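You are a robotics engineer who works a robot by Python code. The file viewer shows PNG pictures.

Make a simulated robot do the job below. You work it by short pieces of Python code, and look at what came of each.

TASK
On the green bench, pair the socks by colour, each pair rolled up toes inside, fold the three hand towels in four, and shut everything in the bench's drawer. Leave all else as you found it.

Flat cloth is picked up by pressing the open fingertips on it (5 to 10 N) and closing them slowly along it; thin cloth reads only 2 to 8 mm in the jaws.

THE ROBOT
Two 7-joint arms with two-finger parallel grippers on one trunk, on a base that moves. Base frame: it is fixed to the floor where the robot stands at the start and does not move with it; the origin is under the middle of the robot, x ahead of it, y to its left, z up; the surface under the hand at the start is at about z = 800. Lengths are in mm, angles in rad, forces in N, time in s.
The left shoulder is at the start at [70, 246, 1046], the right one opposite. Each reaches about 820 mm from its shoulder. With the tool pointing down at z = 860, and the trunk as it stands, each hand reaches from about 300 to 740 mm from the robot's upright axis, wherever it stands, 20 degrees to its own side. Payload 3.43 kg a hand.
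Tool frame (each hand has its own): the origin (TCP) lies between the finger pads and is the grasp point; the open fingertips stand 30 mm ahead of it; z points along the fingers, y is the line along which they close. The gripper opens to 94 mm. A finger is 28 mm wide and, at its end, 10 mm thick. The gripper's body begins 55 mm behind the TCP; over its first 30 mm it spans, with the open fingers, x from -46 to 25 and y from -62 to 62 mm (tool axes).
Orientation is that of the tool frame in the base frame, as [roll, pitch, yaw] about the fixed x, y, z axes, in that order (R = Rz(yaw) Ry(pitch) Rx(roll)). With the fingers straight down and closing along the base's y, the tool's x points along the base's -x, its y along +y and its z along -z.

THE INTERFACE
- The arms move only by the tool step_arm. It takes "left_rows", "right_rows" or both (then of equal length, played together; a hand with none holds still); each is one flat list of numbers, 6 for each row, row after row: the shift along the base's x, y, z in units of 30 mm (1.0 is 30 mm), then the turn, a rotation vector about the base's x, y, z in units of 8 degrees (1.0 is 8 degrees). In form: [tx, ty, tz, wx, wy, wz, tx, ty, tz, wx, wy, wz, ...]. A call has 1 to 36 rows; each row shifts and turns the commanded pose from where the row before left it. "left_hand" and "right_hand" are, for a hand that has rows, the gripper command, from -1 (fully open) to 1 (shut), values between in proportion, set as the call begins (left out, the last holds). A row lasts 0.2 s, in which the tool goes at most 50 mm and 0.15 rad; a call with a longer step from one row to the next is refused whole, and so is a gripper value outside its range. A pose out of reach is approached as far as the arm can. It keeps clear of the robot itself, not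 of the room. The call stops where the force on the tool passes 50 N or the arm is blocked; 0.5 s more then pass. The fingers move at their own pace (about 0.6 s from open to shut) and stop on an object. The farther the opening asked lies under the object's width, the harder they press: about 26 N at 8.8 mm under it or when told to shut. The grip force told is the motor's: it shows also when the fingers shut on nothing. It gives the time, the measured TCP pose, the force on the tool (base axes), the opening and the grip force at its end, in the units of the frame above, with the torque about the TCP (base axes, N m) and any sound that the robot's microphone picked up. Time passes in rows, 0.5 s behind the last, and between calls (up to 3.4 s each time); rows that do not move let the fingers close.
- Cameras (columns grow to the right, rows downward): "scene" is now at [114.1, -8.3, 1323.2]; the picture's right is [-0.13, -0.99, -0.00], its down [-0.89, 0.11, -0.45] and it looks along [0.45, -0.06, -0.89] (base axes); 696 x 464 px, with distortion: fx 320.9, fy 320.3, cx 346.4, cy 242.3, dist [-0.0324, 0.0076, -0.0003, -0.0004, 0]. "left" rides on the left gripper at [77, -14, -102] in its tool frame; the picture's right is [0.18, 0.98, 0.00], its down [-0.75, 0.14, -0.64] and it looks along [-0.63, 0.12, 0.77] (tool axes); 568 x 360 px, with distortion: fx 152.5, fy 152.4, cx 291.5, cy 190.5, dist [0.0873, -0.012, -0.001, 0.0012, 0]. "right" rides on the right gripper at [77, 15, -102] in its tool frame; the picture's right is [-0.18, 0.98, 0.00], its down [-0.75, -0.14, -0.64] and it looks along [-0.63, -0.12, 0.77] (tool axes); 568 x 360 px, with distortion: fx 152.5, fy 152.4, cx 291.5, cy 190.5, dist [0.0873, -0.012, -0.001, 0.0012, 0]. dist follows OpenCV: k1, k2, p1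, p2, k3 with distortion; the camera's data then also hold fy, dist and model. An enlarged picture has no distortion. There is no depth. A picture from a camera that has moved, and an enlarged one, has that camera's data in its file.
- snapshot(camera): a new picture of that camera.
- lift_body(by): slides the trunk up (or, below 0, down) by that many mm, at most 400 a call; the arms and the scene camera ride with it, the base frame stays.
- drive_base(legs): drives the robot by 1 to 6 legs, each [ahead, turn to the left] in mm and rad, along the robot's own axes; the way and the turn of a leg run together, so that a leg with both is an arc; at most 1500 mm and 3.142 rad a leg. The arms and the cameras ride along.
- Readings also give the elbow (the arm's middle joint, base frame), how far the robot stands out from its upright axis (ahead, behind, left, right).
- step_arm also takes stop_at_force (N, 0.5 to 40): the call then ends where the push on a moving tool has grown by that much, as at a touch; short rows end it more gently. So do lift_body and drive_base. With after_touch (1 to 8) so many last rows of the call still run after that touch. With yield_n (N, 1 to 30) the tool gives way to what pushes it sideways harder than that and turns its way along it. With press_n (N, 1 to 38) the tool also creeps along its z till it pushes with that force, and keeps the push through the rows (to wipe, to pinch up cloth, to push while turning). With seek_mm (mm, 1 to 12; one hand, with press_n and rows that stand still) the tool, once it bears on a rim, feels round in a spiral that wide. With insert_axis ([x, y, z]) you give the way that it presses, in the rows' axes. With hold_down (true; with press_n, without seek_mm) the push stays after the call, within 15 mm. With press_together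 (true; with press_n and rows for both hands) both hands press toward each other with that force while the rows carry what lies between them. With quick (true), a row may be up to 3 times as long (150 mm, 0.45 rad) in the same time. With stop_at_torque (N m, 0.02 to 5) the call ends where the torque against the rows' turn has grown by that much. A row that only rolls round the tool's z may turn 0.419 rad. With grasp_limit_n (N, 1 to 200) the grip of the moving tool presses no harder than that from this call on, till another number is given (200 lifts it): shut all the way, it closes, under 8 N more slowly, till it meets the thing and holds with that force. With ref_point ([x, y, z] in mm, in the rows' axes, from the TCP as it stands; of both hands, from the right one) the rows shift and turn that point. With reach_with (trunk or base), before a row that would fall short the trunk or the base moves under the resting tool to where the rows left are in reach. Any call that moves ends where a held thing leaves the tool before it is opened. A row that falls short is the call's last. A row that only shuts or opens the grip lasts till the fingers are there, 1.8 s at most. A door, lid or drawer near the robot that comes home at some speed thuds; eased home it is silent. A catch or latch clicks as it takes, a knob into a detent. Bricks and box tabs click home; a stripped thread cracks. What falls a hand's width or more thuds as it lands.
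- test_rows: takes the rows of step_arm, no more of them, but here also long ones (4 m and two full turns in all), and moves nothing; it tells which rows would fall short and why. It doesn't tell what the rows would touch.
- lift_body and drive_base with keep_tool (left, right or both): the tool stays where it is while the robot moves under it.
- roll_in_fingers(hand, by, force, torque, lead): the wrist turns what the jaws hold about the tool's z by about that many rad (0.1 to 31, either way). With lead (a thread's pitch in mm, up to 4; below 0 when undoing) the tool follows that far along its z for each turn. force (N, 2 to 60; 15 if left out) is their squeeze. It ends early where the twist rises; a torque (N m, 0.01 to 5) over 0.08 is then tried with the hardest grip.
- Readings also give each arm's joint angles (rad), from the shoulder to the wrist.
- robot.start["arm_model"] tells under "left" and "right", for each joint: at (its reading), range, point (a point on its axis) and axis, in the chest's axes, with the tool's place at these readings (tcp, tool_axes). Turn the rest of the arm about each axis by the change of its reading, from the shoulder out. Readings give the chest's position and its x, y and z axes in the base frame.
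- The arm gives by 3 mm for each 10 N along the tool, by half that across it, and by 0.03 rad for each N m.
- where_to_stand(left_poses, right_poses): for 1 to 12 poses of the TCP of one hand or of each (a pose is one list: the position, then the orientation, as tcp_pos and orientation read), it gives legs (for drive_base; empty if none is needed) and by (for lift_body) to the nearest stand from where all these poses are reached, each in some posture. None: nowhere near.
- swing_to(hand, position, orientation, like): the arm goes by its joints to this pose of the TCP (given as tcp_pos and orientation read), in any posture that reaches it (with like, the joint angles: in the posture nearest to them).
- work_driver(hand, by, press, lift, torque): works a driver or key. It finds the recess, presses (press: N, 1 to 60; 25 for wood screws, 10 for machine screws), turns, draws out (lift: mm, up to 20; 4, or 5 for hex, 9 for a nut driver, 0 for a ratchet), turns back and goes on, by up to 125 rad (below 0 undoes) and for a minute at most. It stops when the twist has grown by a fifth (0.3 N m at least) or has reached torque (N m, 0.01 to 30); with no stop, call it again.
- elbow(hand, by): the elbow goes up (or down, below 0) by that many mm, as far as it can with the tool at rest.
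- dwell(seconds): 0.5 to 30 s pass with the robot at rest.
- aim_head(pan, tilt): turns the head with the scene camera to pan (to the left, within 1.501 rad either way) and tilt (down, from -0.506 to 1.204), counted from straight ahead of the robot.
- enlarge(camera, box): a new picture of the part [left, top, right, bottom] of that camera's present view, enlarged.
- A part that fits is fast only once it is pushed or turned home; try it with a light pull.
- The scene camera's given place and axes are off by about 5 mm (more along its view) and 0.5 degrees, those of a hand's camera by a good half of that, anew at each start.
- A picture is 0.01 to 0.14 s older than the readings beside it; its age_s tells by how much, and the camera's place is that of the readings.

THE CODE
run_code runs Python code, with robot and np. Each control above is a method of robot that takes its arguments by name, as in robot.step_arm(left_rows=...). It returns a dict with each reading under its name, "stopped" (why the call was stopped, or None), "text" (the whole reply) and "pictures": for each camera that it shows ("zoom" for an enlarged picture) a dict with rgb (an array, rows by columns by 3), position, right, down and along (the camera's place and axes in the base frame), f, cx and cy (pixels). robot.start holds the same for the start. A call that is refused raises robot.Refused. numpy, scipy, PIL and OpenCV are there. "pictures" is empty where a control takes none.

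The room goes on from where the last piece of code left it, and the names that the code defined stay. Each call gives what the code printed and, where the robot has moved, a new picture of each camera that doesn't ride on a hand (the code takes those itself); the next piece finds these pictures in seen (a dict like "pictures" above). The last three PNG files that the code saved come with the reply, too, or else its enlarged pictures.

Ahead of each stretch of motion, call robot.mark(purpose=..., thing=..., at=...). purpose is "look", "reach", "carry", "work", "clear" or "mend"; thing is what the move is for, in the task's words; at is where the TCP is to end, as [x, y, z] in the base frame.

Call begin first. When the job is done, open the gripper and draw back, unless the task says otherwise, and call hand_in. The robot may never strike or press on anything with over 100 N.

Request:
begin()

```text
The code runs in /workdir/runs/start0.
time_s: 0.0
left_tcp_pos: [461.7, 148.0, 846.5]
left_orientation: [3.142, 0.0, 3.142]
left_ft_force: [0.0, 0.0, 0.0]
left_torque: [0.0, 0.0, 0.0]
left_opening: 94.0
left_grasp_force: 0.1
left_joint angles: [2.604, -0.051, 0.253, 1.937, 0.068, -0.785, 0.555]
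left_elbow: [242.0, 224.0, 1279.0]
right_tcp_pos: [388.9, -282.2, 894.8]
right_orientation: [3.142, 0.002, -3.14]
right_ft_force: [0.0, 0.0, 0.0]
right_torque: [0.0, 0.0, 0.0]
right_opening: 94.0
right_grasp_force: 0.1
right_joint angles: [2.96, 0.565, 0.068, 2.258, -0.503, -1.025, 0.798]
right_elbow: [143.0, -399.0, 1282.0]
trunk travel left (down, up): [-626.0, 214.0]
robot x, y, heading: [-2.3, -0.1, -0.0]
stands out: [520.0, 270.0, 310.0, 470.0]
chest position: [0.1, -0.1, 1045.9]
chest axes: [[1.0, 0.0, -0.0001], [0.0, 1.0, 0.0001], [0.0001, -0.0001, 1.0]]
head pan, tilt: [-0.127, 1.105]
at 0 s; pictures: scene
```

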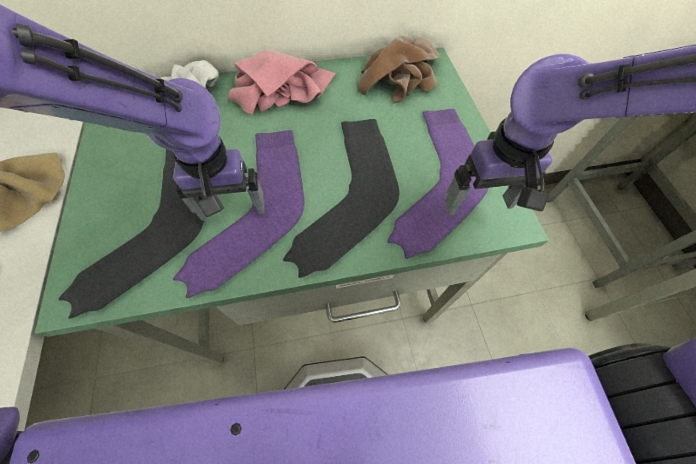

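```python
import pprint
s=robot.start
pprint.pprint({k:v for k,v in s.items() if k not in('pictures','text')})
print({k:{a:b for a,b in v.items() if a!='rgb'} for k,v in s['pictures'].items()})
from PIL import Image
def sv(p,name,sc=1):
    im=Image.fromarray(np.asarray(p['rgb']).astype(np.uint8))
    if sc!=1: im=im.resize((int(im.width*sc),int(im.height*sc)),Image.LANCZOS)
    im.save(name)
r=robot.snapshot(camera='scene'); P0=r['pictures']['scene']; sv(P0,'s.png',2)
r=robot.snapshot(camera='left'); PL0=r['pictures']['left']; sv(PL0,'l.png',2)
r=robot.snapshot(camera='right'); PR0=r['pictures']['right']; sv(PR0,'r.png',2)
print({a:b for a,b in PL0.items() if a!='rgb'})
print([x for x in dir(robot) if not x.startswith('_')])
```

```text
{'arm_model': {'left': {'at': [2.60421,
                               -0.05149,
                               0.2529,
                               1.93784,
                               0.0672,
                               -0.78522,
                               0.55571],
                        'axis': [[0.0, -1.0, 0.0001],
                                 [-0.8591, 0.0, 0.5118],
                                 [-0.5111, 0.0513, -0.858],
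                                 [0.2404, 0.9669, -0.0854],
                                 [-0.5868, 0.2149, 0.7807],
                                 [-0.4562, -0.7359, 0.5003],
                                 [0.0003, -0.0001, 1.0]],
                        'point': [[69.9, 177.2, 0.1],
                                  [69.9, 246.4, 0.1],
                                  [114.3, 241.9, 74.6],
                                  [242.3, 224.1, 233.4],
                                  [328.1, 197.0, 168.2],
                                  [461.5, 148.2, -9.3],
                                  [461.5, 148.2, -64.3]],
                        'range': [[-1.15192, 2.96706],
                                  [-0.40143, 2.56563],
                                  [-2.56563, 2.56563],
                                  [0.03491, 2.51327],
                                  [-2.86234, 2.86234],
                                  [-2.86234, 2.86234],
                                  [-3.00197, 3.00197]],
                        'slides': [False,
                                   False,
                                   False,
                                   False,
                                   False,
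                                   False,
                                   False],
                        'tcp': [461.5, 148.2, -199.3],
                        'tool_axes': [[-1.0, -0.0006, 0.0003],
                                      [-0.0006, 1.0, 0.0001],
                                      [-0.0003, 0.0001, -1.0]]},
               'right': {'at': [2.9599,
                                0.56461,
                                0.06859,
                                2.25881,
                                -0.50178,
                                -1.02381,
                                0.79744],
                         'axis': [[0.0, -1.0, 0.0001],
                                  [0.9836, 0.0, -0.1805],
                                  [0.1525, -0.535, 0.831],
                                  [0.0289, 0.8428, 0.5374],
                                  [0.6663, 0.3845, -0.6389],
                                  [0.6217, -0.6044, -0.4982],
                                  [0.0023, -0.0008, -1.0]],
                         'point': [[69.9, -177.0, 0.1],
                                   [69.9, -246.2, 0.1],
                                   [83.1, -292.7, 72.3],
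                                   [143.3, -399.4, 236.4],
                                   [236.7, -369.4, 184.4],
                                   [388.3, -281.9, 39.1],
                                   [388.4, -282.0, -15.9]],
                         'range': [[-1.15192, 2.96706],
                                   [-0.40143, 2.56563],
                                   [-2.56563, 2.56563],
                                   [0.03491, 2.51327],
                                   [-2.86234, 2.86234],
                                   [-2.86234, 2.86234],
                                   [-3.00197, 3.00197]],
                         'slides': [False,
                                    False,
                                    False,
                                    False,
                                    False,
                                    False,
                                    False],
                         'tcp': [388.7, -282.1, -150.9],
                         'tool_axes': [[-1.0, -0.0016, -0.0023],
                                       [-0.0016, 1.0, -0.0008],
                                       [0.0023, -0.0008, -1.0]]}},
 'chest axes': [[1.0, 0.0, -0.0001],
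                [0.0, 1.0, 0.0001],
                [0.0001, -0.0001, 1.0]],
 'chest position': [0.1, -0.1, 1045.9],
 'head pan, tilt': [-0.127, 1.105],
 'left_elbow': [242.0, 224.0, 1279.0],
 'left_ft_force': [0.0, 0.0, 0.0],
 'left_grasp_force': 0.1,
 'left_joint angles': [2.604, -0.051, 0.253, 1.937, 0.068, -0.785, 0.555],
 'left_opening': 94.0,
 'left_orientation': [3.142, 0.0, 3.142],
 'left_tcp_pos': [461.7, 148.0, 846.5],
 'left_torque': [0.0, 0.0, 0.0],
 'right_elbow': [143.0, -399.0, 1282.0],
 'right_ft_force': [0.0, 0.0, 0.0],
 'right_grasp_force': 0.1,
 'right_joint angles': [2.96, 0.565, 0.068, 2.258, -0.503, -1.025, 0.798],
 'right_opening': 94.0,
 'right_orientation': [3.142, 0.002, -3.14],
 'right_tcp_pos': [388.9, -282.2, 894.8],
 'right_torque': [0.0, 0.0, 0.0],
 'robot x, y, heading': [-2.3, -0.1, -0.0],
 'stands out': [520.0, 270.0, 310.0, 470.0],
 'stopped': None,
 'time_s': 0.0,
 'trunk travel left (down, up)': [-626.0, 214.0]}
{'scene': {'position': array([ 114.1,   -8.3, 1323.2]), 'right': array([-1.274e-01, -9.919e-01, -1.000e-04]), 'down': array([-0.8859,  0.1138, -0.4497]), 'along': array([ 0.4461, -0.0572, -0.8932]), 'f': 320.9, 'cx': 346.4, 'cy': 242.3, 'fy': 320.3, 'dist': array([-0.0324,  0.0076, -0.0003, -0.0004,  0.    ]), 'model': 'radial', 'age_s': 0.046}, 'right': {'position': array([ 312.1, -268. ,  995.9]), 'right': array([ 1.821e-01,  9.833e-01, -6.000e-04]), 'down': array([ 0.7512, -0.1387,  0.6454]), 'along': array([ 0.6345, -0.118 , -0.7639]), 'f': 152.5, 'cx': 291.5, 'cy': 190.5, 'fy': 152.4, 'dist': array([ 0.0873, -0.012 , -0.001 ,  0.0012,  0.    ]), 'model': 'radial', 'age_s': 0.043}, 'left': {'position': array([385. , 133. , 947.6]), 'right': array([-1.851e-01,  9.827e-01, -5.000e-04]), 'down': array([0.7526, 0.142 , 0.643 ]),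 'along': array([ 0.632 ,  0.1186, -0.7658]), 'f': 152.5, 'cx': 291.5, 'cy': 190.5, 'fy': 152.4, 'dist': array([ 0.0873, -0.012 , -0.001 ,  0.0012,  0.    ]), 'model': 'radial', 'age_s': 0.031}}
{'position': array([385. , 133. , 947.6]), 'right': array([-1.851e-01,  9.827e-01, -5.000e-04]), 'down': array([0.7526, 0.142 , 0.643 ]), 'along': array([ 0.632 ,  0.1186, -0.7658]), 'f': 152.5, 'cx': 291.5, 'cy': 190.5, 'fy': 152.4, 'dist': array([ 0.0873, -0.012 , -0.001 ,  0.0012,  0.    ]), 'model': 'radial', 'age_s': 0.031}
['Refused', 'start']
at 0 s; pictures: s.png, l.png, r.png
```

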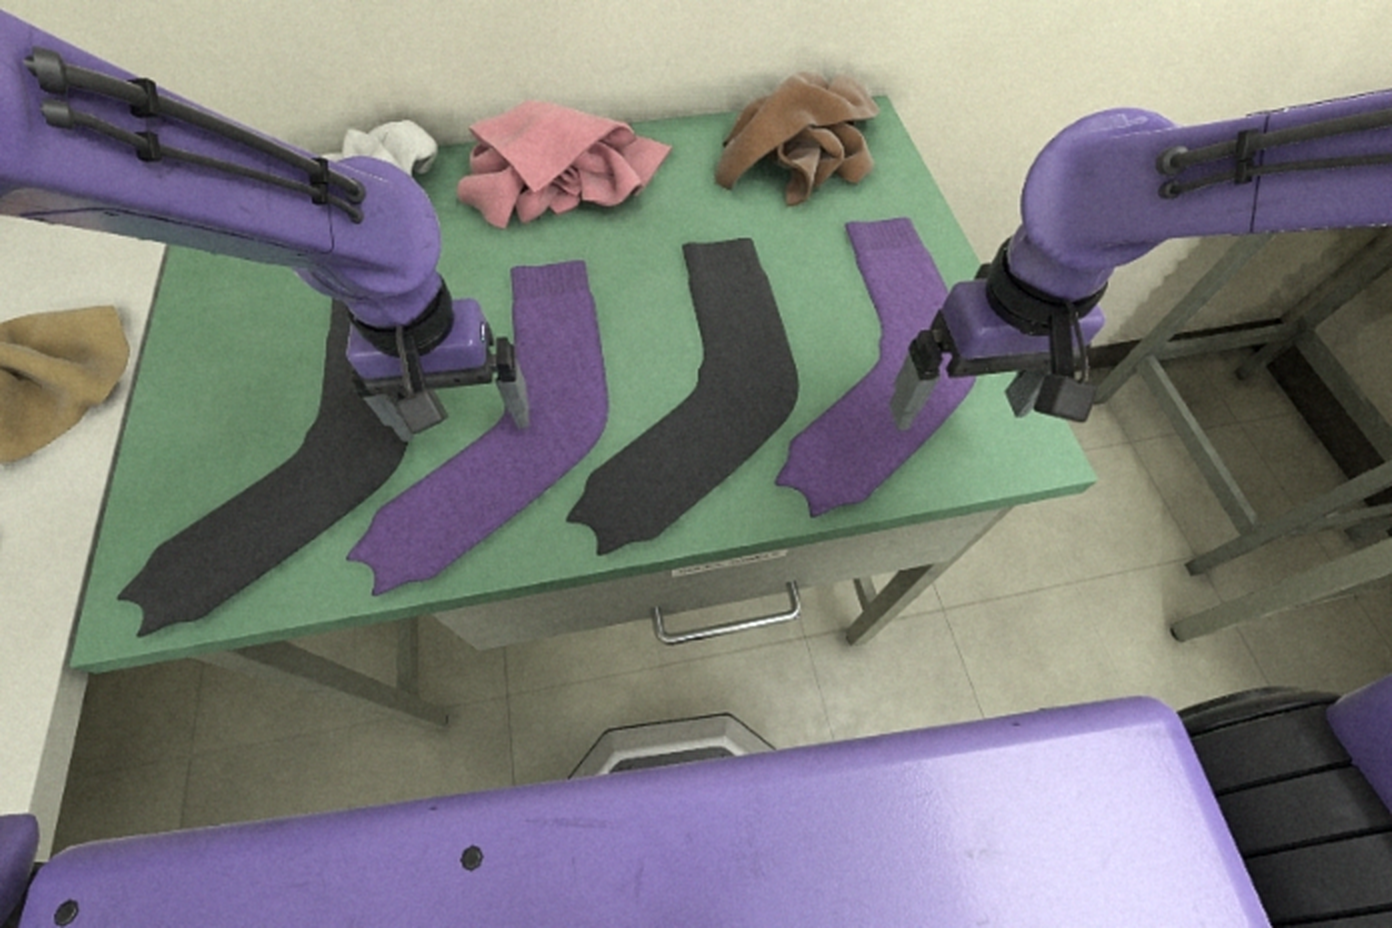

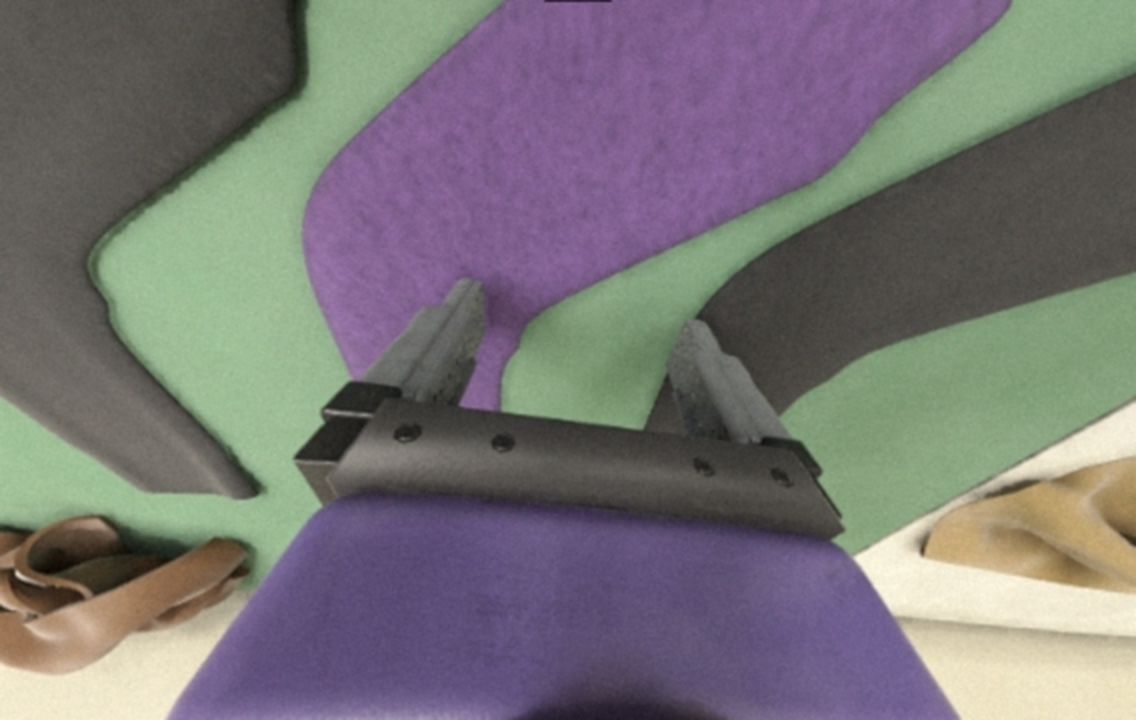

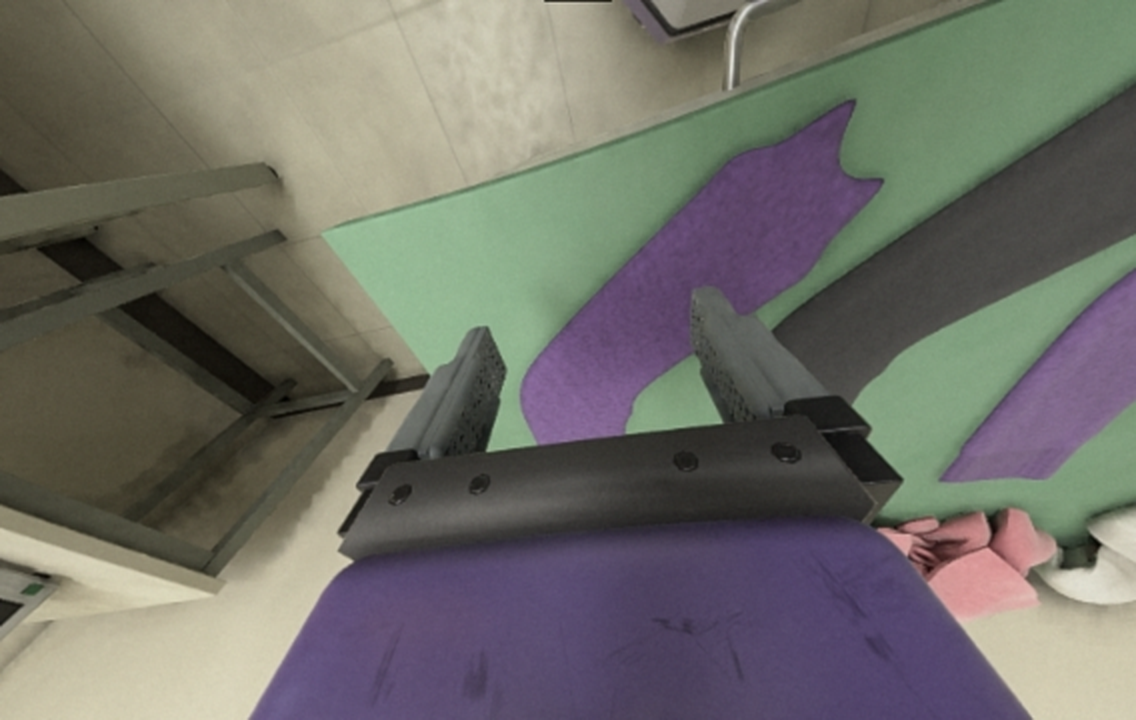

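```python
import cv2
from PIL import ImageDraw
def proj(p,X):
    X=np.asarray(X,float); d=X-p['position']
    x=d@p['right']; y=d@p['down']; z=d@p['along']
    a=x/z;b=y/z
    if p.get('dist') is not None:
        k1,k2,p1,p2,k3=p['dist']; r2=a*a+b*b; f=1+k1*r2+k2*r2**2+k3*r2**3
        a,b=a*f+2*p1*a*b+p2*(r2+2*a*a), b*f+p1*(r2+2*b*b)+2*p2*a*b
    return np.stack([p['cx']+p['f']*a,p['cy']+p.get('fy',p['f'])*b],-1)
def ray(p,u,v):
    K=np.array([[p['f'],0,p['cx']],[0,p.get('fy',p['f']),p['cy']],[0,0,1.]])
    D=np.array(p['dist'],float) if p.get('dist') is not None else np.zeros(5)
    a,b=cv2.undistortPointsIter(np.array([[[u,v]]],float),K,D,None,None,(3,100,1e-9))[0,0]
    d=a*np.array(p['right'])+b*np.array(p['down'])+np.array(p['along']); return d/np.linalg.norm(d)
def bp(p,u,v,z=800):
    d=ray(p,u,v); o=np.array(p['position']); return o+d*(z-o[2])/d[2]
def tri(*obs):
    A=np.zeros((3,3));b=np.zeros(3)
    for p,u,v in obs:
        d=ray(p,u,v);M=np.eye(3)-np.outer(d,d);A+=M;b+=M@np.array(p['position'])
    X=np.linalg.solve(A,b)
    return X,[float(np.linalg.norm(np.cross(X-p['position'],ray(p,u,v)))) for p,u,v in obs]
def top(p,name,xr=(250,950),yr=(-450,600),z=800,sc=1.3,grid=50,marks=None):
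    H=int((xr[1]-xr[0])*sc);W=int((yr[1]-yr[0])*sc)
    xs=xr[1]-np.arange(H)/sc; ys=yr[1]-np.arange(W)/sc
    X,Y=np.meshgrid(xs,ys,indexing='ij')
    pts=np.stack([X,Y,np.full_like(X,z)],-1)
    uv=proj(p,pts).astype(np.float32)
    dd=pts-p['position']; zz=dd@p['along']
    bad=(zz<=0)|(np.linalg.norm(dd,axis=-1)>2.6*zz)
    uv[bad]=-10
    im=cv2.remap(np.asarray(p['rgb']).astype(np.uint8),uv[...,0],uv[...,1],cv2.INTER_CUBIC)
    raw=im.copy()
    im=Image.fromarray(im);d=ImageDraw.Draw(im,'RGBA')
    if grid:
        for x in range(int(np.ceil(xr[0]/grid))*grid,int(xr[1])+1,grid):
            r=(xr[1]-x)*sc;d.line([(0,r),(W,r)],fill=(255,255,255,70 if x%100==0 else 35));d.text((2,r-11),str(x),fill=(255,255,0,255))
        for y in range(int(np.ceil(yr[0]/grid))*grid,int(yr[1])+1,grid):
            c=(yr[1]-y)*sc;d.line([(c,0),(c,H)],fill=(255,255,255,70 if y%100==0 else 35));d.text((c+2,2),str(y),fill=(255,255,0,255))
    for m in (marks or []):
        r=(xr[1]-m[0])*sc;c=(yr[1]-m[1])*sc;d.ellipse([c-3,r-3,c+3,r+3],outline=(255,0,0,255))
    if name: im.save(name)
    return raw
top(P0,'t.png')
def zoom(box,name,cam='scene'):
    r=robot.enlarge(camera=cam,box=list(box)); p=r['pictures']['zoom']; sv(p,name); return p
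Z1=zoom([150,10,460,130],'z1.png')
Z2=zoom([200,240,520,350],'z2.png')
print(Z1['rgb'].shape,{a:b for a,b in Z1.items() if a!='rgb'})
```

```text
(460, 696, 3) {'position': array([ 114.1,   -8.3, 1323.2]), 'right': array([-1.274e-01, -9.919e-01, -1.000e-04]), 'down': array([-0.8859,  0.1138, -0.4497]), 'along': array([ 0.4461, -0.0572, -0.8932]), 'f': 705.4, 'cx': 441.4, 'cy': 553.5, 'age_s': 0.046}
at 0 s; pictures: t.png, z1.png, z2.png
```

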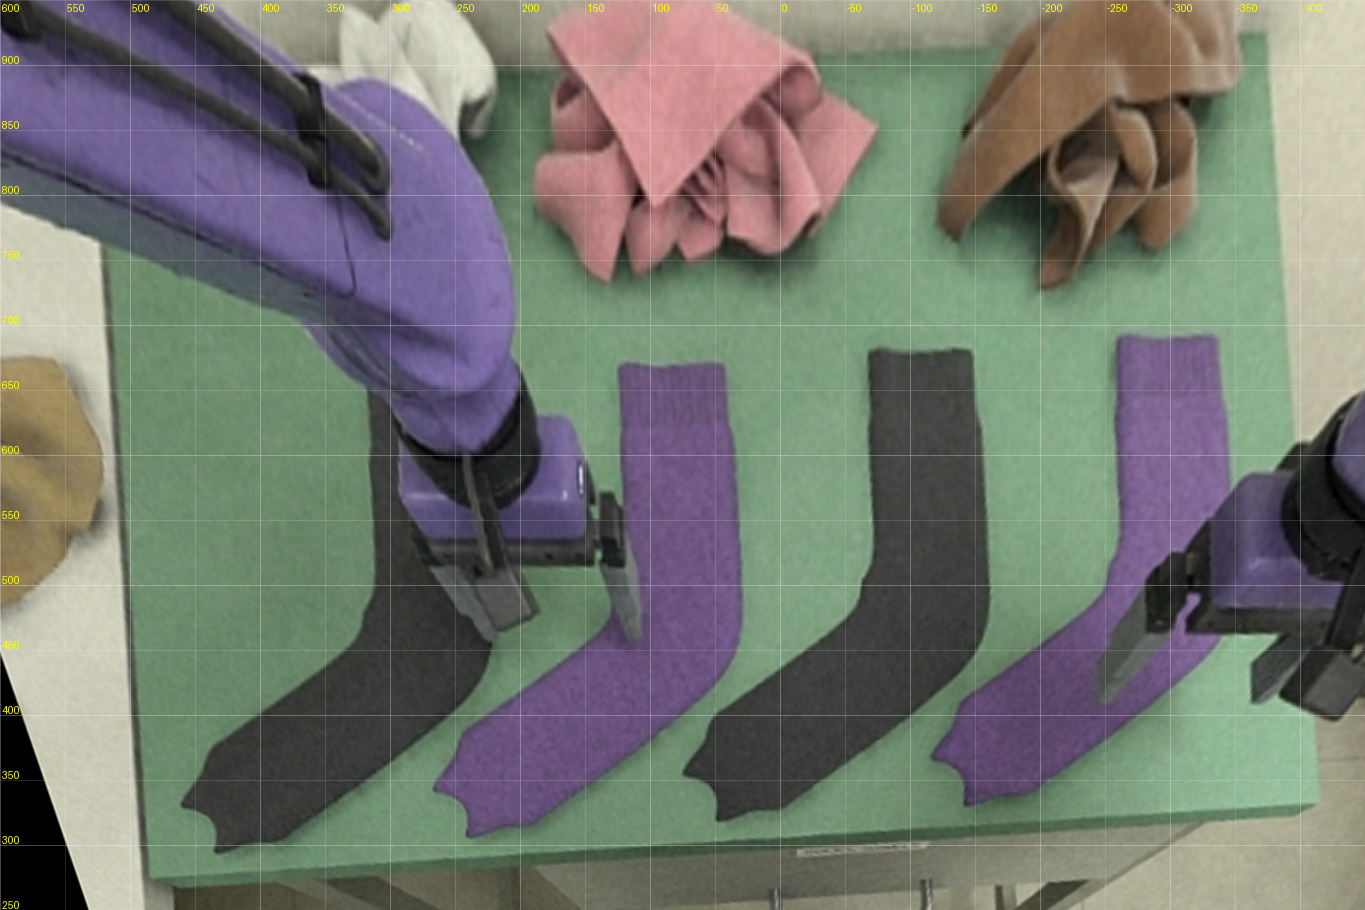

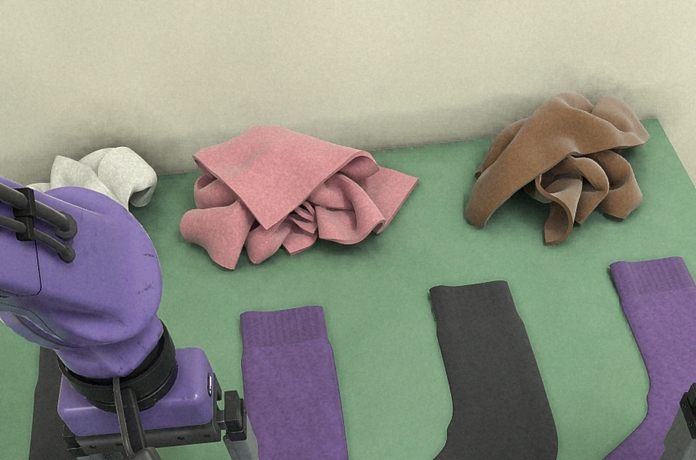

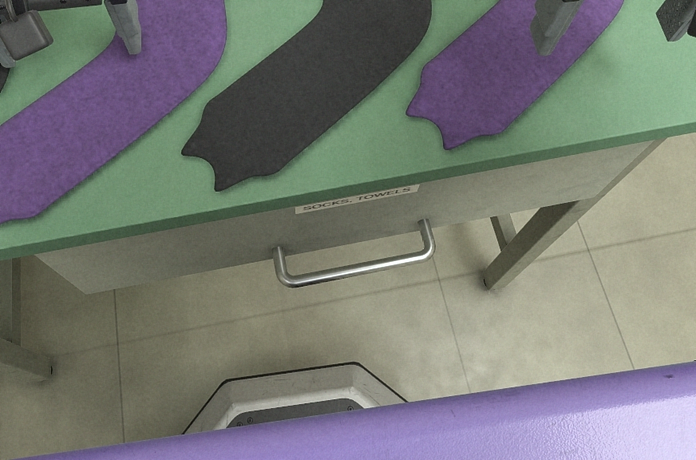

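```python
Za=zoom([270,190,410,285],'z1.png')
Zb=zoom([220,35,345,120],'z2.png')
Zc=zoom([345,25,475,135],'z3.png')
for n,(u,v) in dict(fl=(35.5,332),fr=(548,240),br=(443,47.5)).items(): print(n,bp(P0,u,v))
print(tri((P0,548,240),(PR0,161,116.5)))
print(tri((P0,406.5,258),(PR0,426.5,50)))
print(tri((P0,388,242),(PR0,442,90)))
print('handle',tri((P0,399,304),(PR0,370,7)))
```

```text
fl [276.74282952 483.48998003 800.        ]
fr [ 332.40420548 -413.39307948  800.        ]
br [ 923.65932249 -373.66676897  800.        ]
(array([ 340.6297898 , -431.6304648 ,  784.01165435]), [4.645497396498048, 4.645497396497958])
(array([ 334.71261581, -145.77443843,  792.73677613]), [1.1018130962702224, 1.1018130962701977])
(array([ 371.2356387 , -118.57061103,  793.2013008 ]), [1.4948809161860954, 1.4948809161861116])
handle (array([ 289.52710923, -147.63249412,  639.44108189]), [2.1130457662574345, 2.113045766257403])
at 0 s; pictures: z1.png, z2.png, z3.png
```

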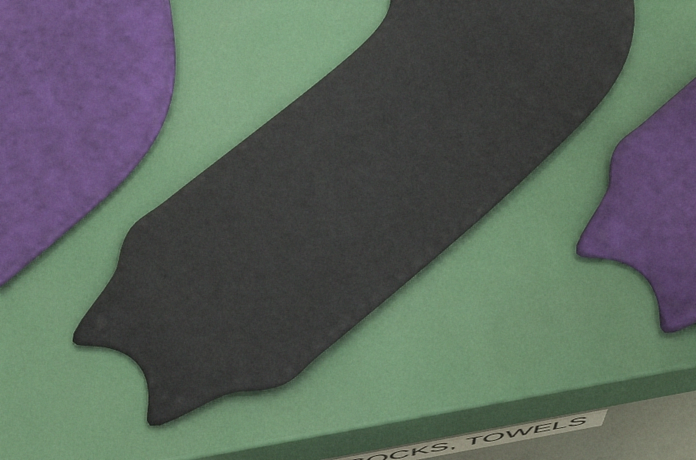

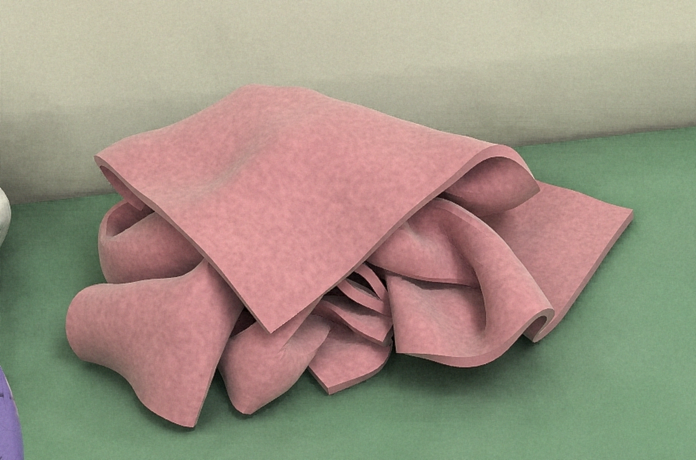

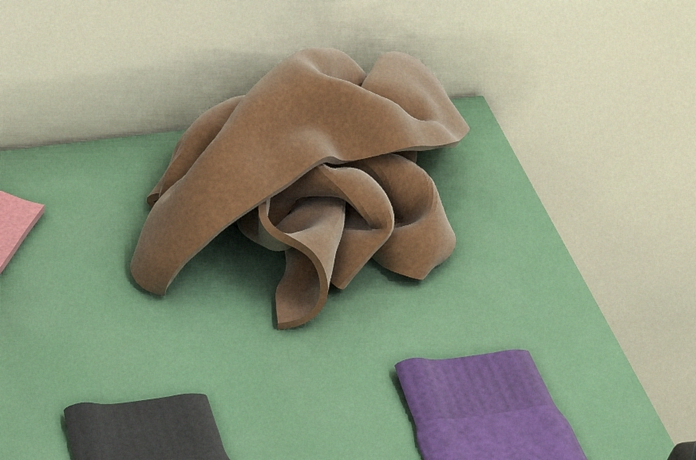

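```python
Za=zoom([325,105,405,158],'z1.png')
Zb=zoom([0,150,160,280],'z2.png','left')
Zc=zoom([0,150,200,360],'z3.png')
print(tri((P0,341.5,121.5),(PL0,128,246)))
print(tri((P0,376,119),(PL0,72,245)))
print(tri((P0,256,133.5),(PR0,523,239)))
print(tri((P0,292,130),(PR0,471.5,239.5)))
```

```text
(array([660.15546201, -70.34566137, 812.42750367]), [5.639176070917105, 5.639176070916989])
(array([ 668.8301088 , -147.21167287,  807.33807438]), [1.7958507124712937, 1.7958507124713357])
(array([673.93991904, 121.90085802, 800.11314287]), [3.4756871869295245, 3.4756871869296004])
(array([673.26645633,  42.52438284, 797.80649704]), [1.222403821156635, 1.222403821156564])
at 0 s; pictures: z1.png, z2.png, z3.png
```

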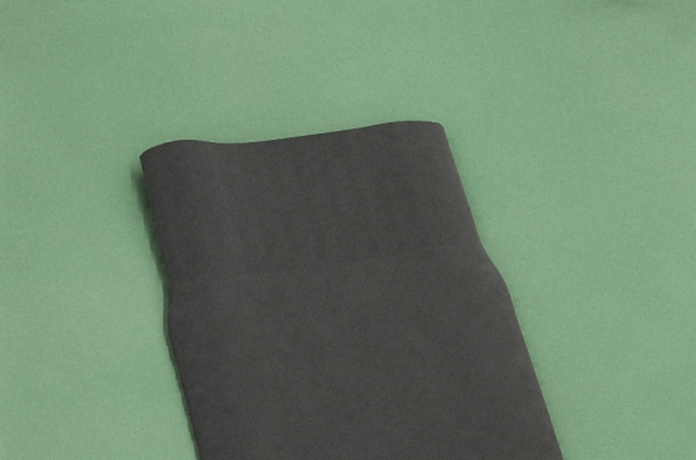

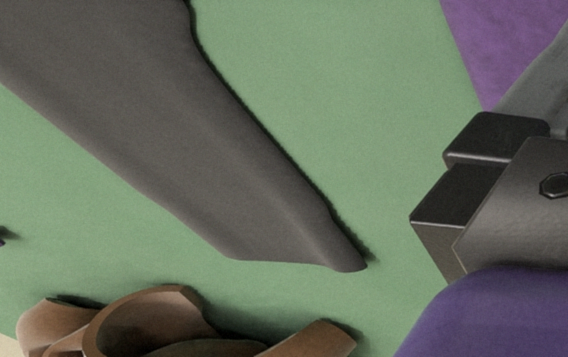

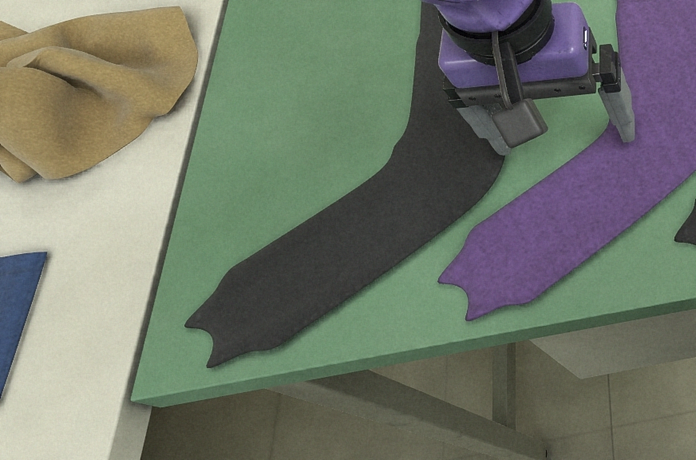

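```python
from scipy.spatial.transform import Rotation as Rot, Slerp
from scipy.interpolate import PchipInterpolator
D=np.deg2rad
R0=np.diag([-1.,1,-1])
def Rz(a): return Rot.from_rotvec([0,0,D(a)]).as_matrix()
def Rax(ax,a):
    ax=np.array(ax,float); return Rot.from_rotvec(ax/np.linalg.norm(ax)*D(a)).as_matrix()
def ori(psi=0,lean=0,to=0):
    # yaw psi; then the fingers lean by 'lean' deg toward compass direction 'to'
    d=np.array([np.cos(D(to)),np.sin(D(to)),0]); ax=np.cross([0,0,-1.],d)
    return Rax(ax,lean)@Rz(psi)@R0
ST={'last':robot.start}
def pose(h):
    r=ST['last']; return np.array(r[h+'_tcp_pos'],float),Rot.from_euler('xyz',r[h+'_orientation']).as_matrix()
def rpy(R): return [float(a) for a in Rot.from_matrix(R).as_euler('xyz')]
def hv(w): return float(np.clip(1-2*w/94,-1,1))
def dense(p0,Q0,wps,m=40,smooth=True):
    P=[p0];Q=[Q0]
    for w in wps:
        P.append(P[-1] if w[0] is None else np.array(w[0],float)); Q.append(Q[-1] if w[1] is None else w[1])
    return np.array(P),Q
def plan(paths,v=40,w=0.135,ease=True,n=None):
    # paths: {hand:[(pos,R),...]} same count of waypoints; smooth path through them
    PQ={h:dense(*pose(h),wp) for h,wp in paths.items()}
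    K=len(next(iter(paths.values())))
    seg=np.zeros(K)
    for h,(P,Q) in PQ.items():
        for i in range(K):
            a=Rot.from_matrix(Q[i+1]@Q[i].T).magnitude()
            seg[i]=max(seg[i],np.linalg.norm(P[i+1]-P[i])/v,a/w,1e-3)
    T=np.r_[0,np.cumsum(seg)]
    N=n or max(1,int(np.ceil(T[-1]+(1 if ease and T[-1]>1.5 else 0))))
    while True:
        wt=np.ones(N)
        if ease and N>=3: wt[0]=wt[-1]=0.5
        t=np.r_[0,np.cumsum(wt)]/wt.sum()*T[-1]; t[-1]=T[-1]
        out={};ok=True
        for h,(P,Q) in PQ.items():
            pp=PchipInterpolator(T,P)(t) if K>1 else P[0]+np.outer(t/T[-1],P[1]-P[0])
            qq=Slerp(T,Rot.from_matrix(np.array(Q)))(t)
            dp=np.diff(pp,axis=0); dq=np.array([(qq[i+1]*qq[i].inv()).as_rotvec() for i in range(N)])
            if np.linalg.norm(dp,axis=1).max()>49 or np.linalg.norm(dq,axis=1).max()>0.148: ok=False
            out[h]=np.c_[dp/30,dq/D(8)]
        if ok: return out
        N+=1
def show(r,hs=('left','right')):
    s='t=%.1f stop=%s'%(r['time_s'],r['stopped'])
    for h in hs:
        s+='\n %s p=%s o=%s F=%s op=%s g=%s q=%s'%(h[0],r[h+'_tcp_pos'],r[h+'_orientation'],r[h+'_ft_force'],r[h+'_opening'],r[h+'_grasp_force'],r[h+'_joint angles'])
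    print(s)
    known=('time_s','left_','right_','trunk travel','robot x','stands out','chest ','head pan')
    ex=[l for l in r.get('text','').split('\n') if l.strip() and not l.startswith(known)]
    if ex: print('  >',' | '.join(ex)[:600])
def step(rows,L=None,R=None,quiet=False,**kw):
    N=len(next(iter(rows.values())))
    nch=int(np.ceil(N/36)); sz=int(np.ceil(N/nch))
    for i in range(0,N,sz):
        a={h+'_rows':[float(x) for x in np.asarray(rw)[i:i+sz].ravel()] for h,rw in rows.items()}
        if L is not None: a['left_hand']=hv(L)
        if R is not None: a['right_hand']=hv(R)
        r=robot.step_arm(**a,**kw); ST['last']=r
        if r['stopped']: break
    if not quiet: show(r,tuple(rows))
    return r
def go(l=None,r=None,L=None,R=None,v=40,w=0.135,n=None,ease=True,quiet=False,**kw):
    paths={}
    if l is not None: paths['left']=l
    if r is not None: paths['right']=r
    return step(plan(paths,v,w,ease,n),L,R,quiet,**kw)
def test(l=None,r=None):
    a={}
    for h,wp in (('left',l),('right',r)):
        if wp is None: continue
        P,Q=dense(*pose(h),wp)
        a[h+'_rows']=[float(x) for i in range(len(wp)) for x in np.r_[(P[i+1]-P[i])/30,Rot.from_matrix(Q[i+1]@Q[i].T).as_rotvec()/D(8)]]
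    t=robot.test_rows(**a); print(t['text']); return t
def still(hs,n=2): return {h:np.zeros((n,6)) for h in hs}
def snap(c='scene'): return robot.snapshot(camera=c)['pictures'][c]
def mark(p,t,at): robot.mark(purpose=p,thing=t,at=[float(x) for x in at])
ZT=795
top(P0,'t.png',xr=(280,720),yr=(-400,300),z=799,sc=2)
off=np.array([-23.5,384,0])
gR=np.array([628,-311,830.]); gL=np.array([381,-200,830.])
QR=ori(91,15,91); QL=ori(35)
test(l=[(gL+[0,0,60],QL),(gL,QL),(gL+[0,0,120],QL),(gL+off+[0,-60,120],QL),(gL+off,QL)],
     r=[(gR+[0,0,60],QR),(gR,QR),(gR+[0,0,120],QR),(gR+off+[0,-60,120],QR),(gR+off,QR)])
```

```text
every row is in reach
at 0 s; pictures: scene, t.png
```

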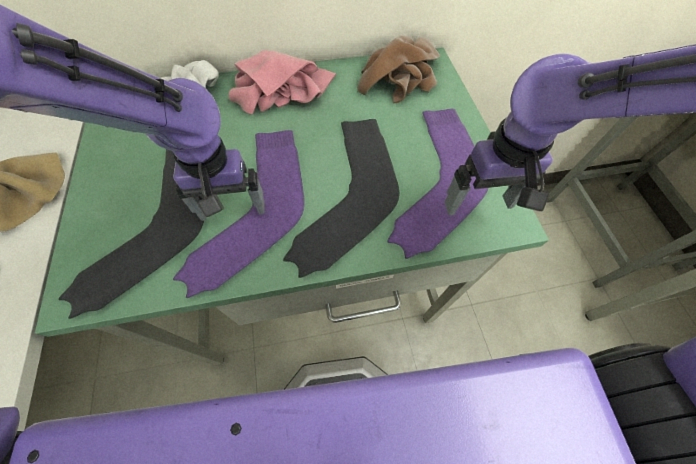

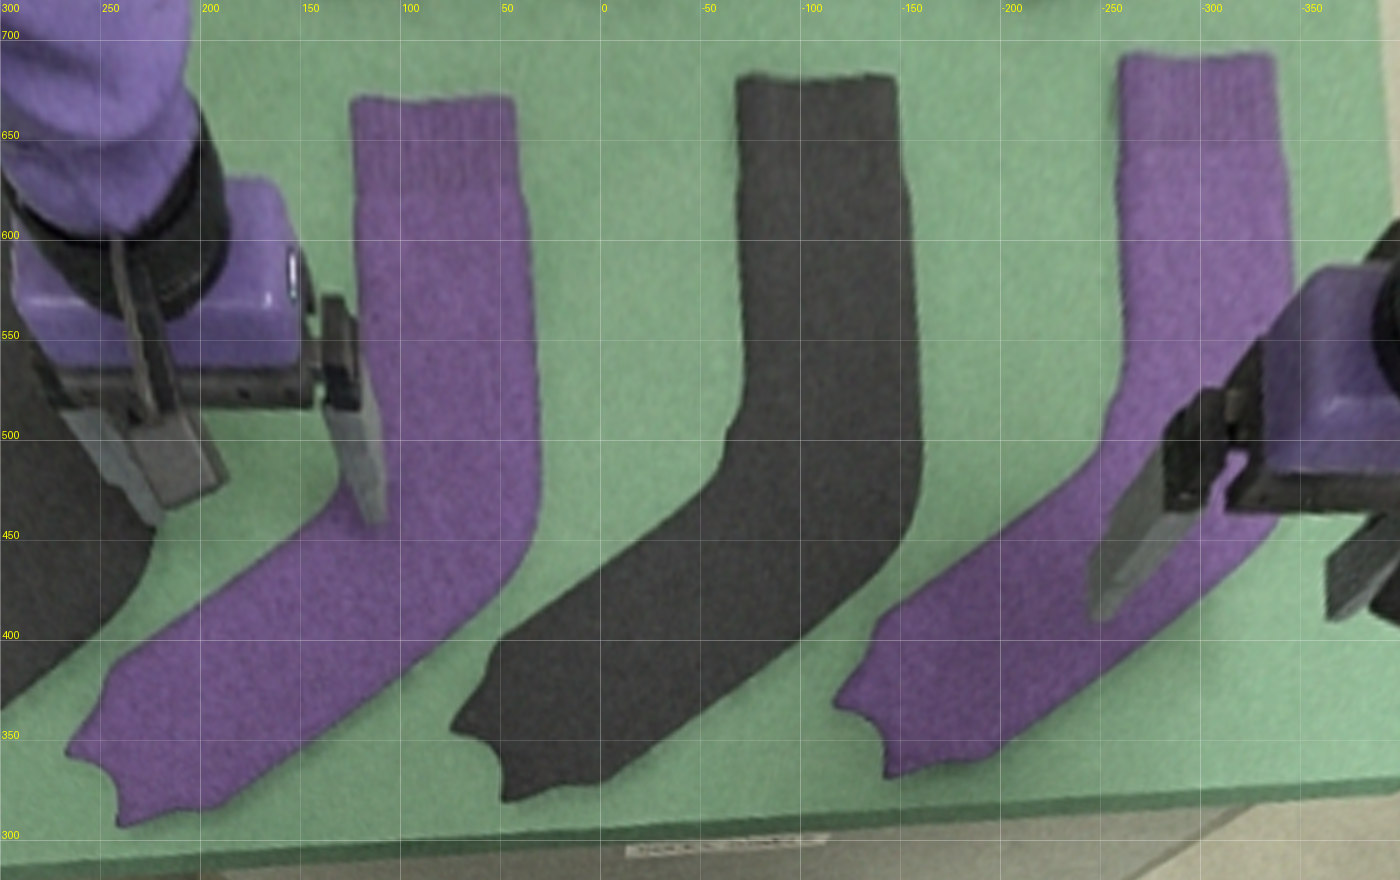

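```python
QR=ori(90); QL=ori(35)
gR=np.array([630,-310,845.]); gL=np.array([381,-198,845.])
t=test(l=[(gL,QL),(gL+off,QL)],r=[(gR,QR),(gR+off,ori(90,8,90))])
mark('reach','purple sock',gR-[0,0,20])
r=go(l=[([440,60,885],ori(10)),([390,-160,885],ori(32)),(gL,QL)],r=[([490,-295,900],ori(35)),([615,-310,885],ori(85)),(gR,QR)],L=52,R=52)
p=snap(); sv(snap('left'),'l.png',1.5); sv(snap('right'),'r.png',1.5); sv(p,'s.png',2)
```

```text
every row is in reach
t=4.8 stop=None
 l p=[380.3, -198.2, 844.7] o=[3.14, 0.0, -2.533] F=[0.7, 2.1, -1.1] op=51.9 g=0.0 q=[1.967, -0.375, 1.173, 1.243, -0.597, -1.443, 2.463]
 r p=[630.0, -309.3, 844.6] o=[3.14, 0.0, -1.571] F=[0.0, -4.9, -2.2] op=51.8 g=0.1 q=[1.984, 0.539, 0.719, 1.098, -0.515, -1.461, -0.86]
  > left joints allow a turn about the tool's z of: [5.934, 0.0] | right joints allow a turn about the tool's z of: [4.538, -2.269]
at 5 s; pictures: scene, l.png, r.png, s.png
```

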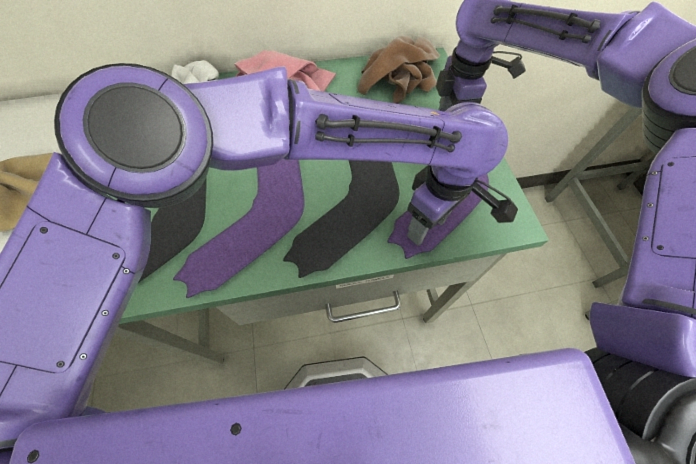

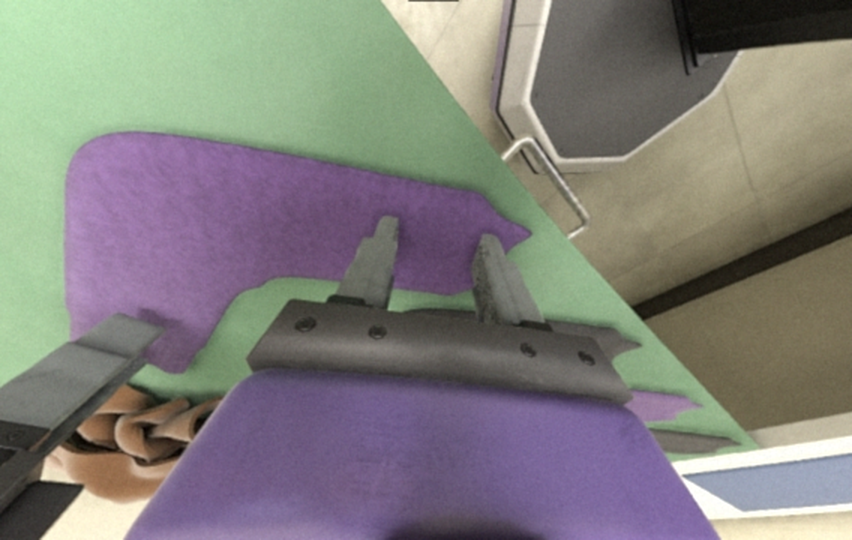

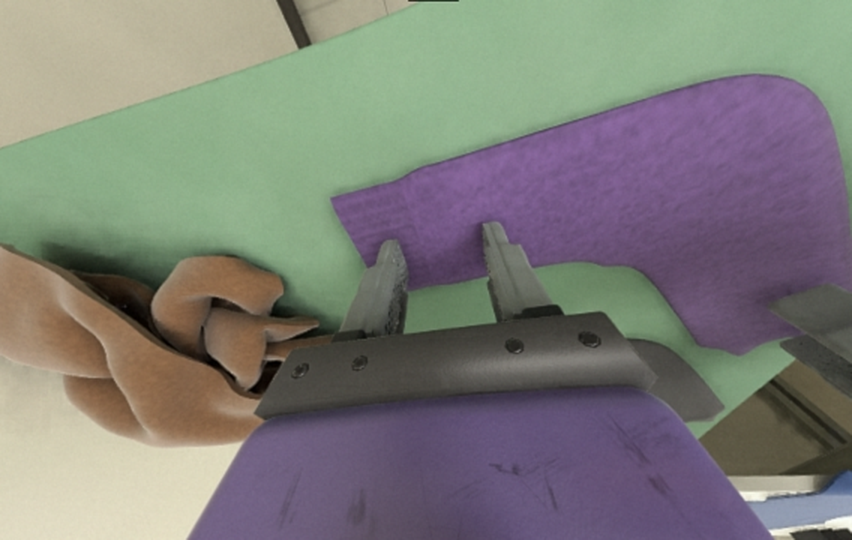

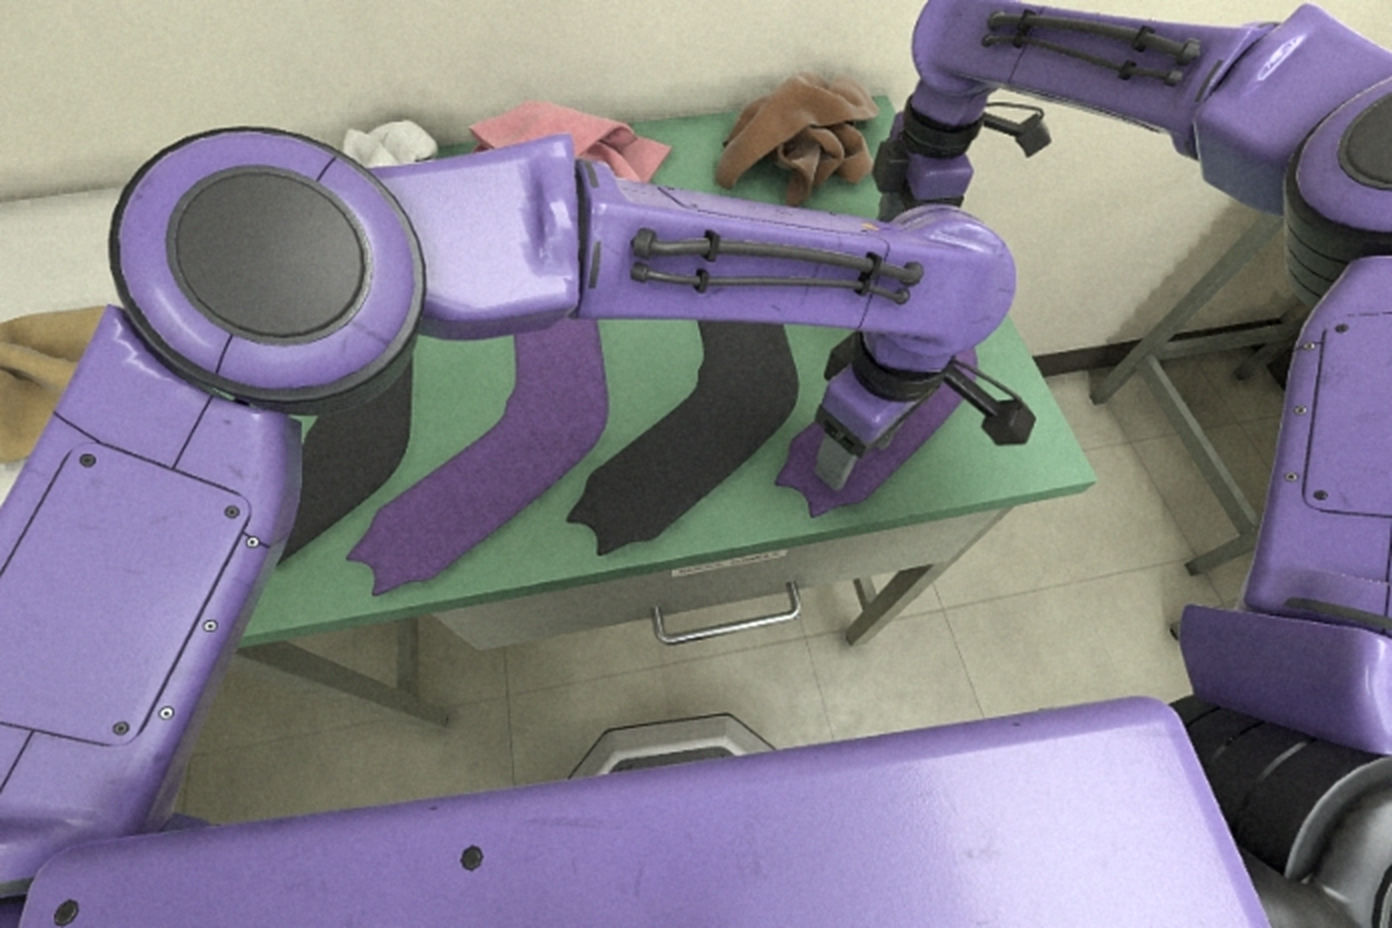

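```python
PL1=snap('left');PR1=snap('right')
dn=np.zeros((6,6)); dn[:2,2]=-6/30
r=step({'left':dn,'right':dn},press_n=7)
sv(snap('left'),'l.png',1.5); sv(snap('right'),'r.png',1.5)
```

```text
t=6.3 stop=None
 l p=[380.5, -198.4, 832.2] o=[-3.138, 0.002, -2.534] F=[1.7, 0.9, 7.1] op=51.9 g=0.1 q=[1.953, -0.387, 1.145, 1.236, -0.611, -1.408, 2.447]
 r p=[629.8, -309.6, 832.3] o=[-3.138, -0.002, -1.572] F=[0.7, -6.4, 7.9] op=51.8 g=0.0 q=[1.962, 0.532, 0.712, 1.089, -0.527, -1.426, -0.874]
  > left joints allow a turn about the tool's z of: [5.934, 0.0] | right joints allow a turn about the tool's z of: [4.538, -2.269]
at 6 s; pictures: scene, l.png, r.png
```

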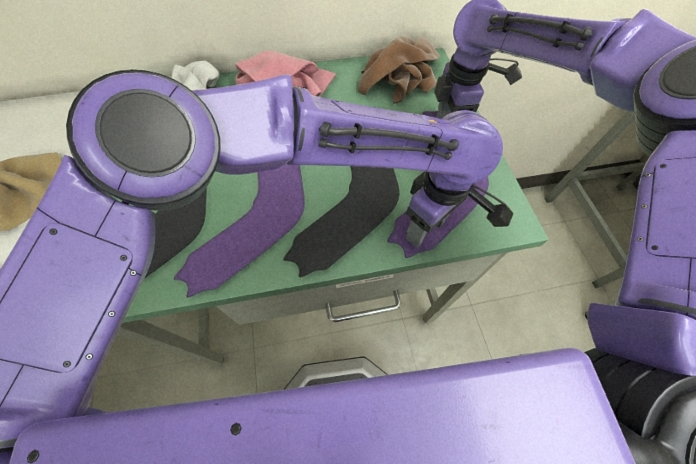

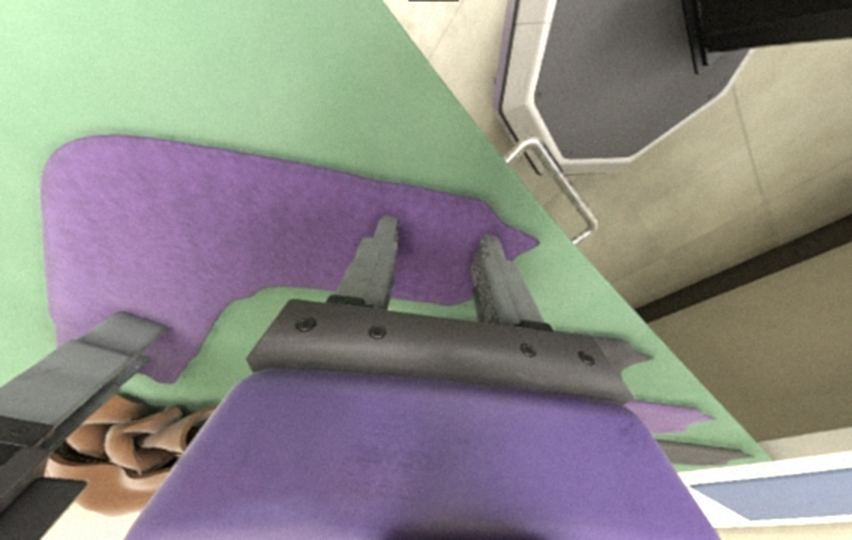

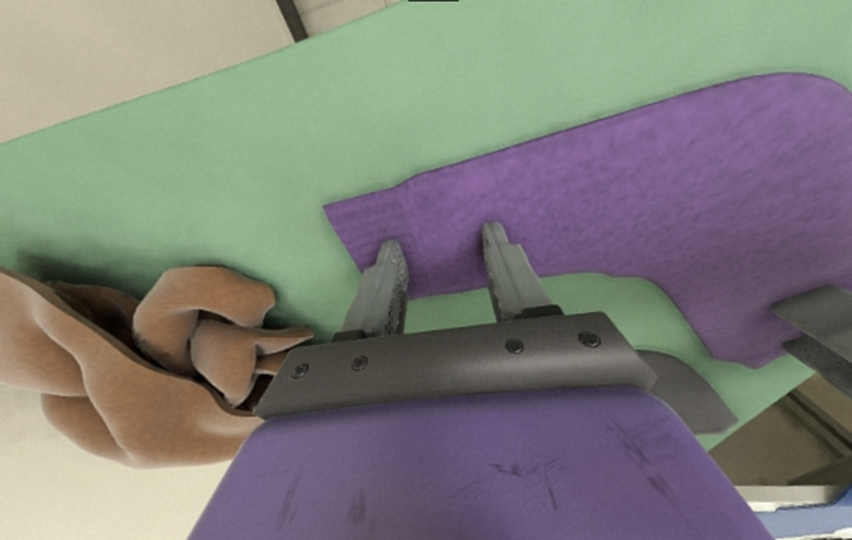

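```python
r=step(still(('left','right'),7),L=0,R=0,press_n=7,grasp_limit_n=20)
sv(snap('left'),'l.png',1.5); sv(snap('right'),'r.png',1.5)
```

```text
t=9.7 stop=None
 l p=[380.3, -197.8, 832.3] o=[-3.135, -0.002, -2.534] F=[0.1, 1.9, 8.1] op=3.0 g=24.9 q=[1.955, -0.386, 1.141, 1.241, -0.609, -1.398, 2.44]
 r p=[629.0, -309.1, 832.3] o=[3.142, 0.0, -1.574] F=[-1.6, -3.9, 6.7] op=2.5 g=26.3 q=[1.962, 0.531, 0.707, 1.089, -0.518, -1.428, -0.874]
  > left joints allow a turn about the tool's z of: [5.934, 0.0] | right joints allow a turn about the tool's z of: [4.538, -2.269]
at 10 s; pictures: scene, l.png, r.png
```

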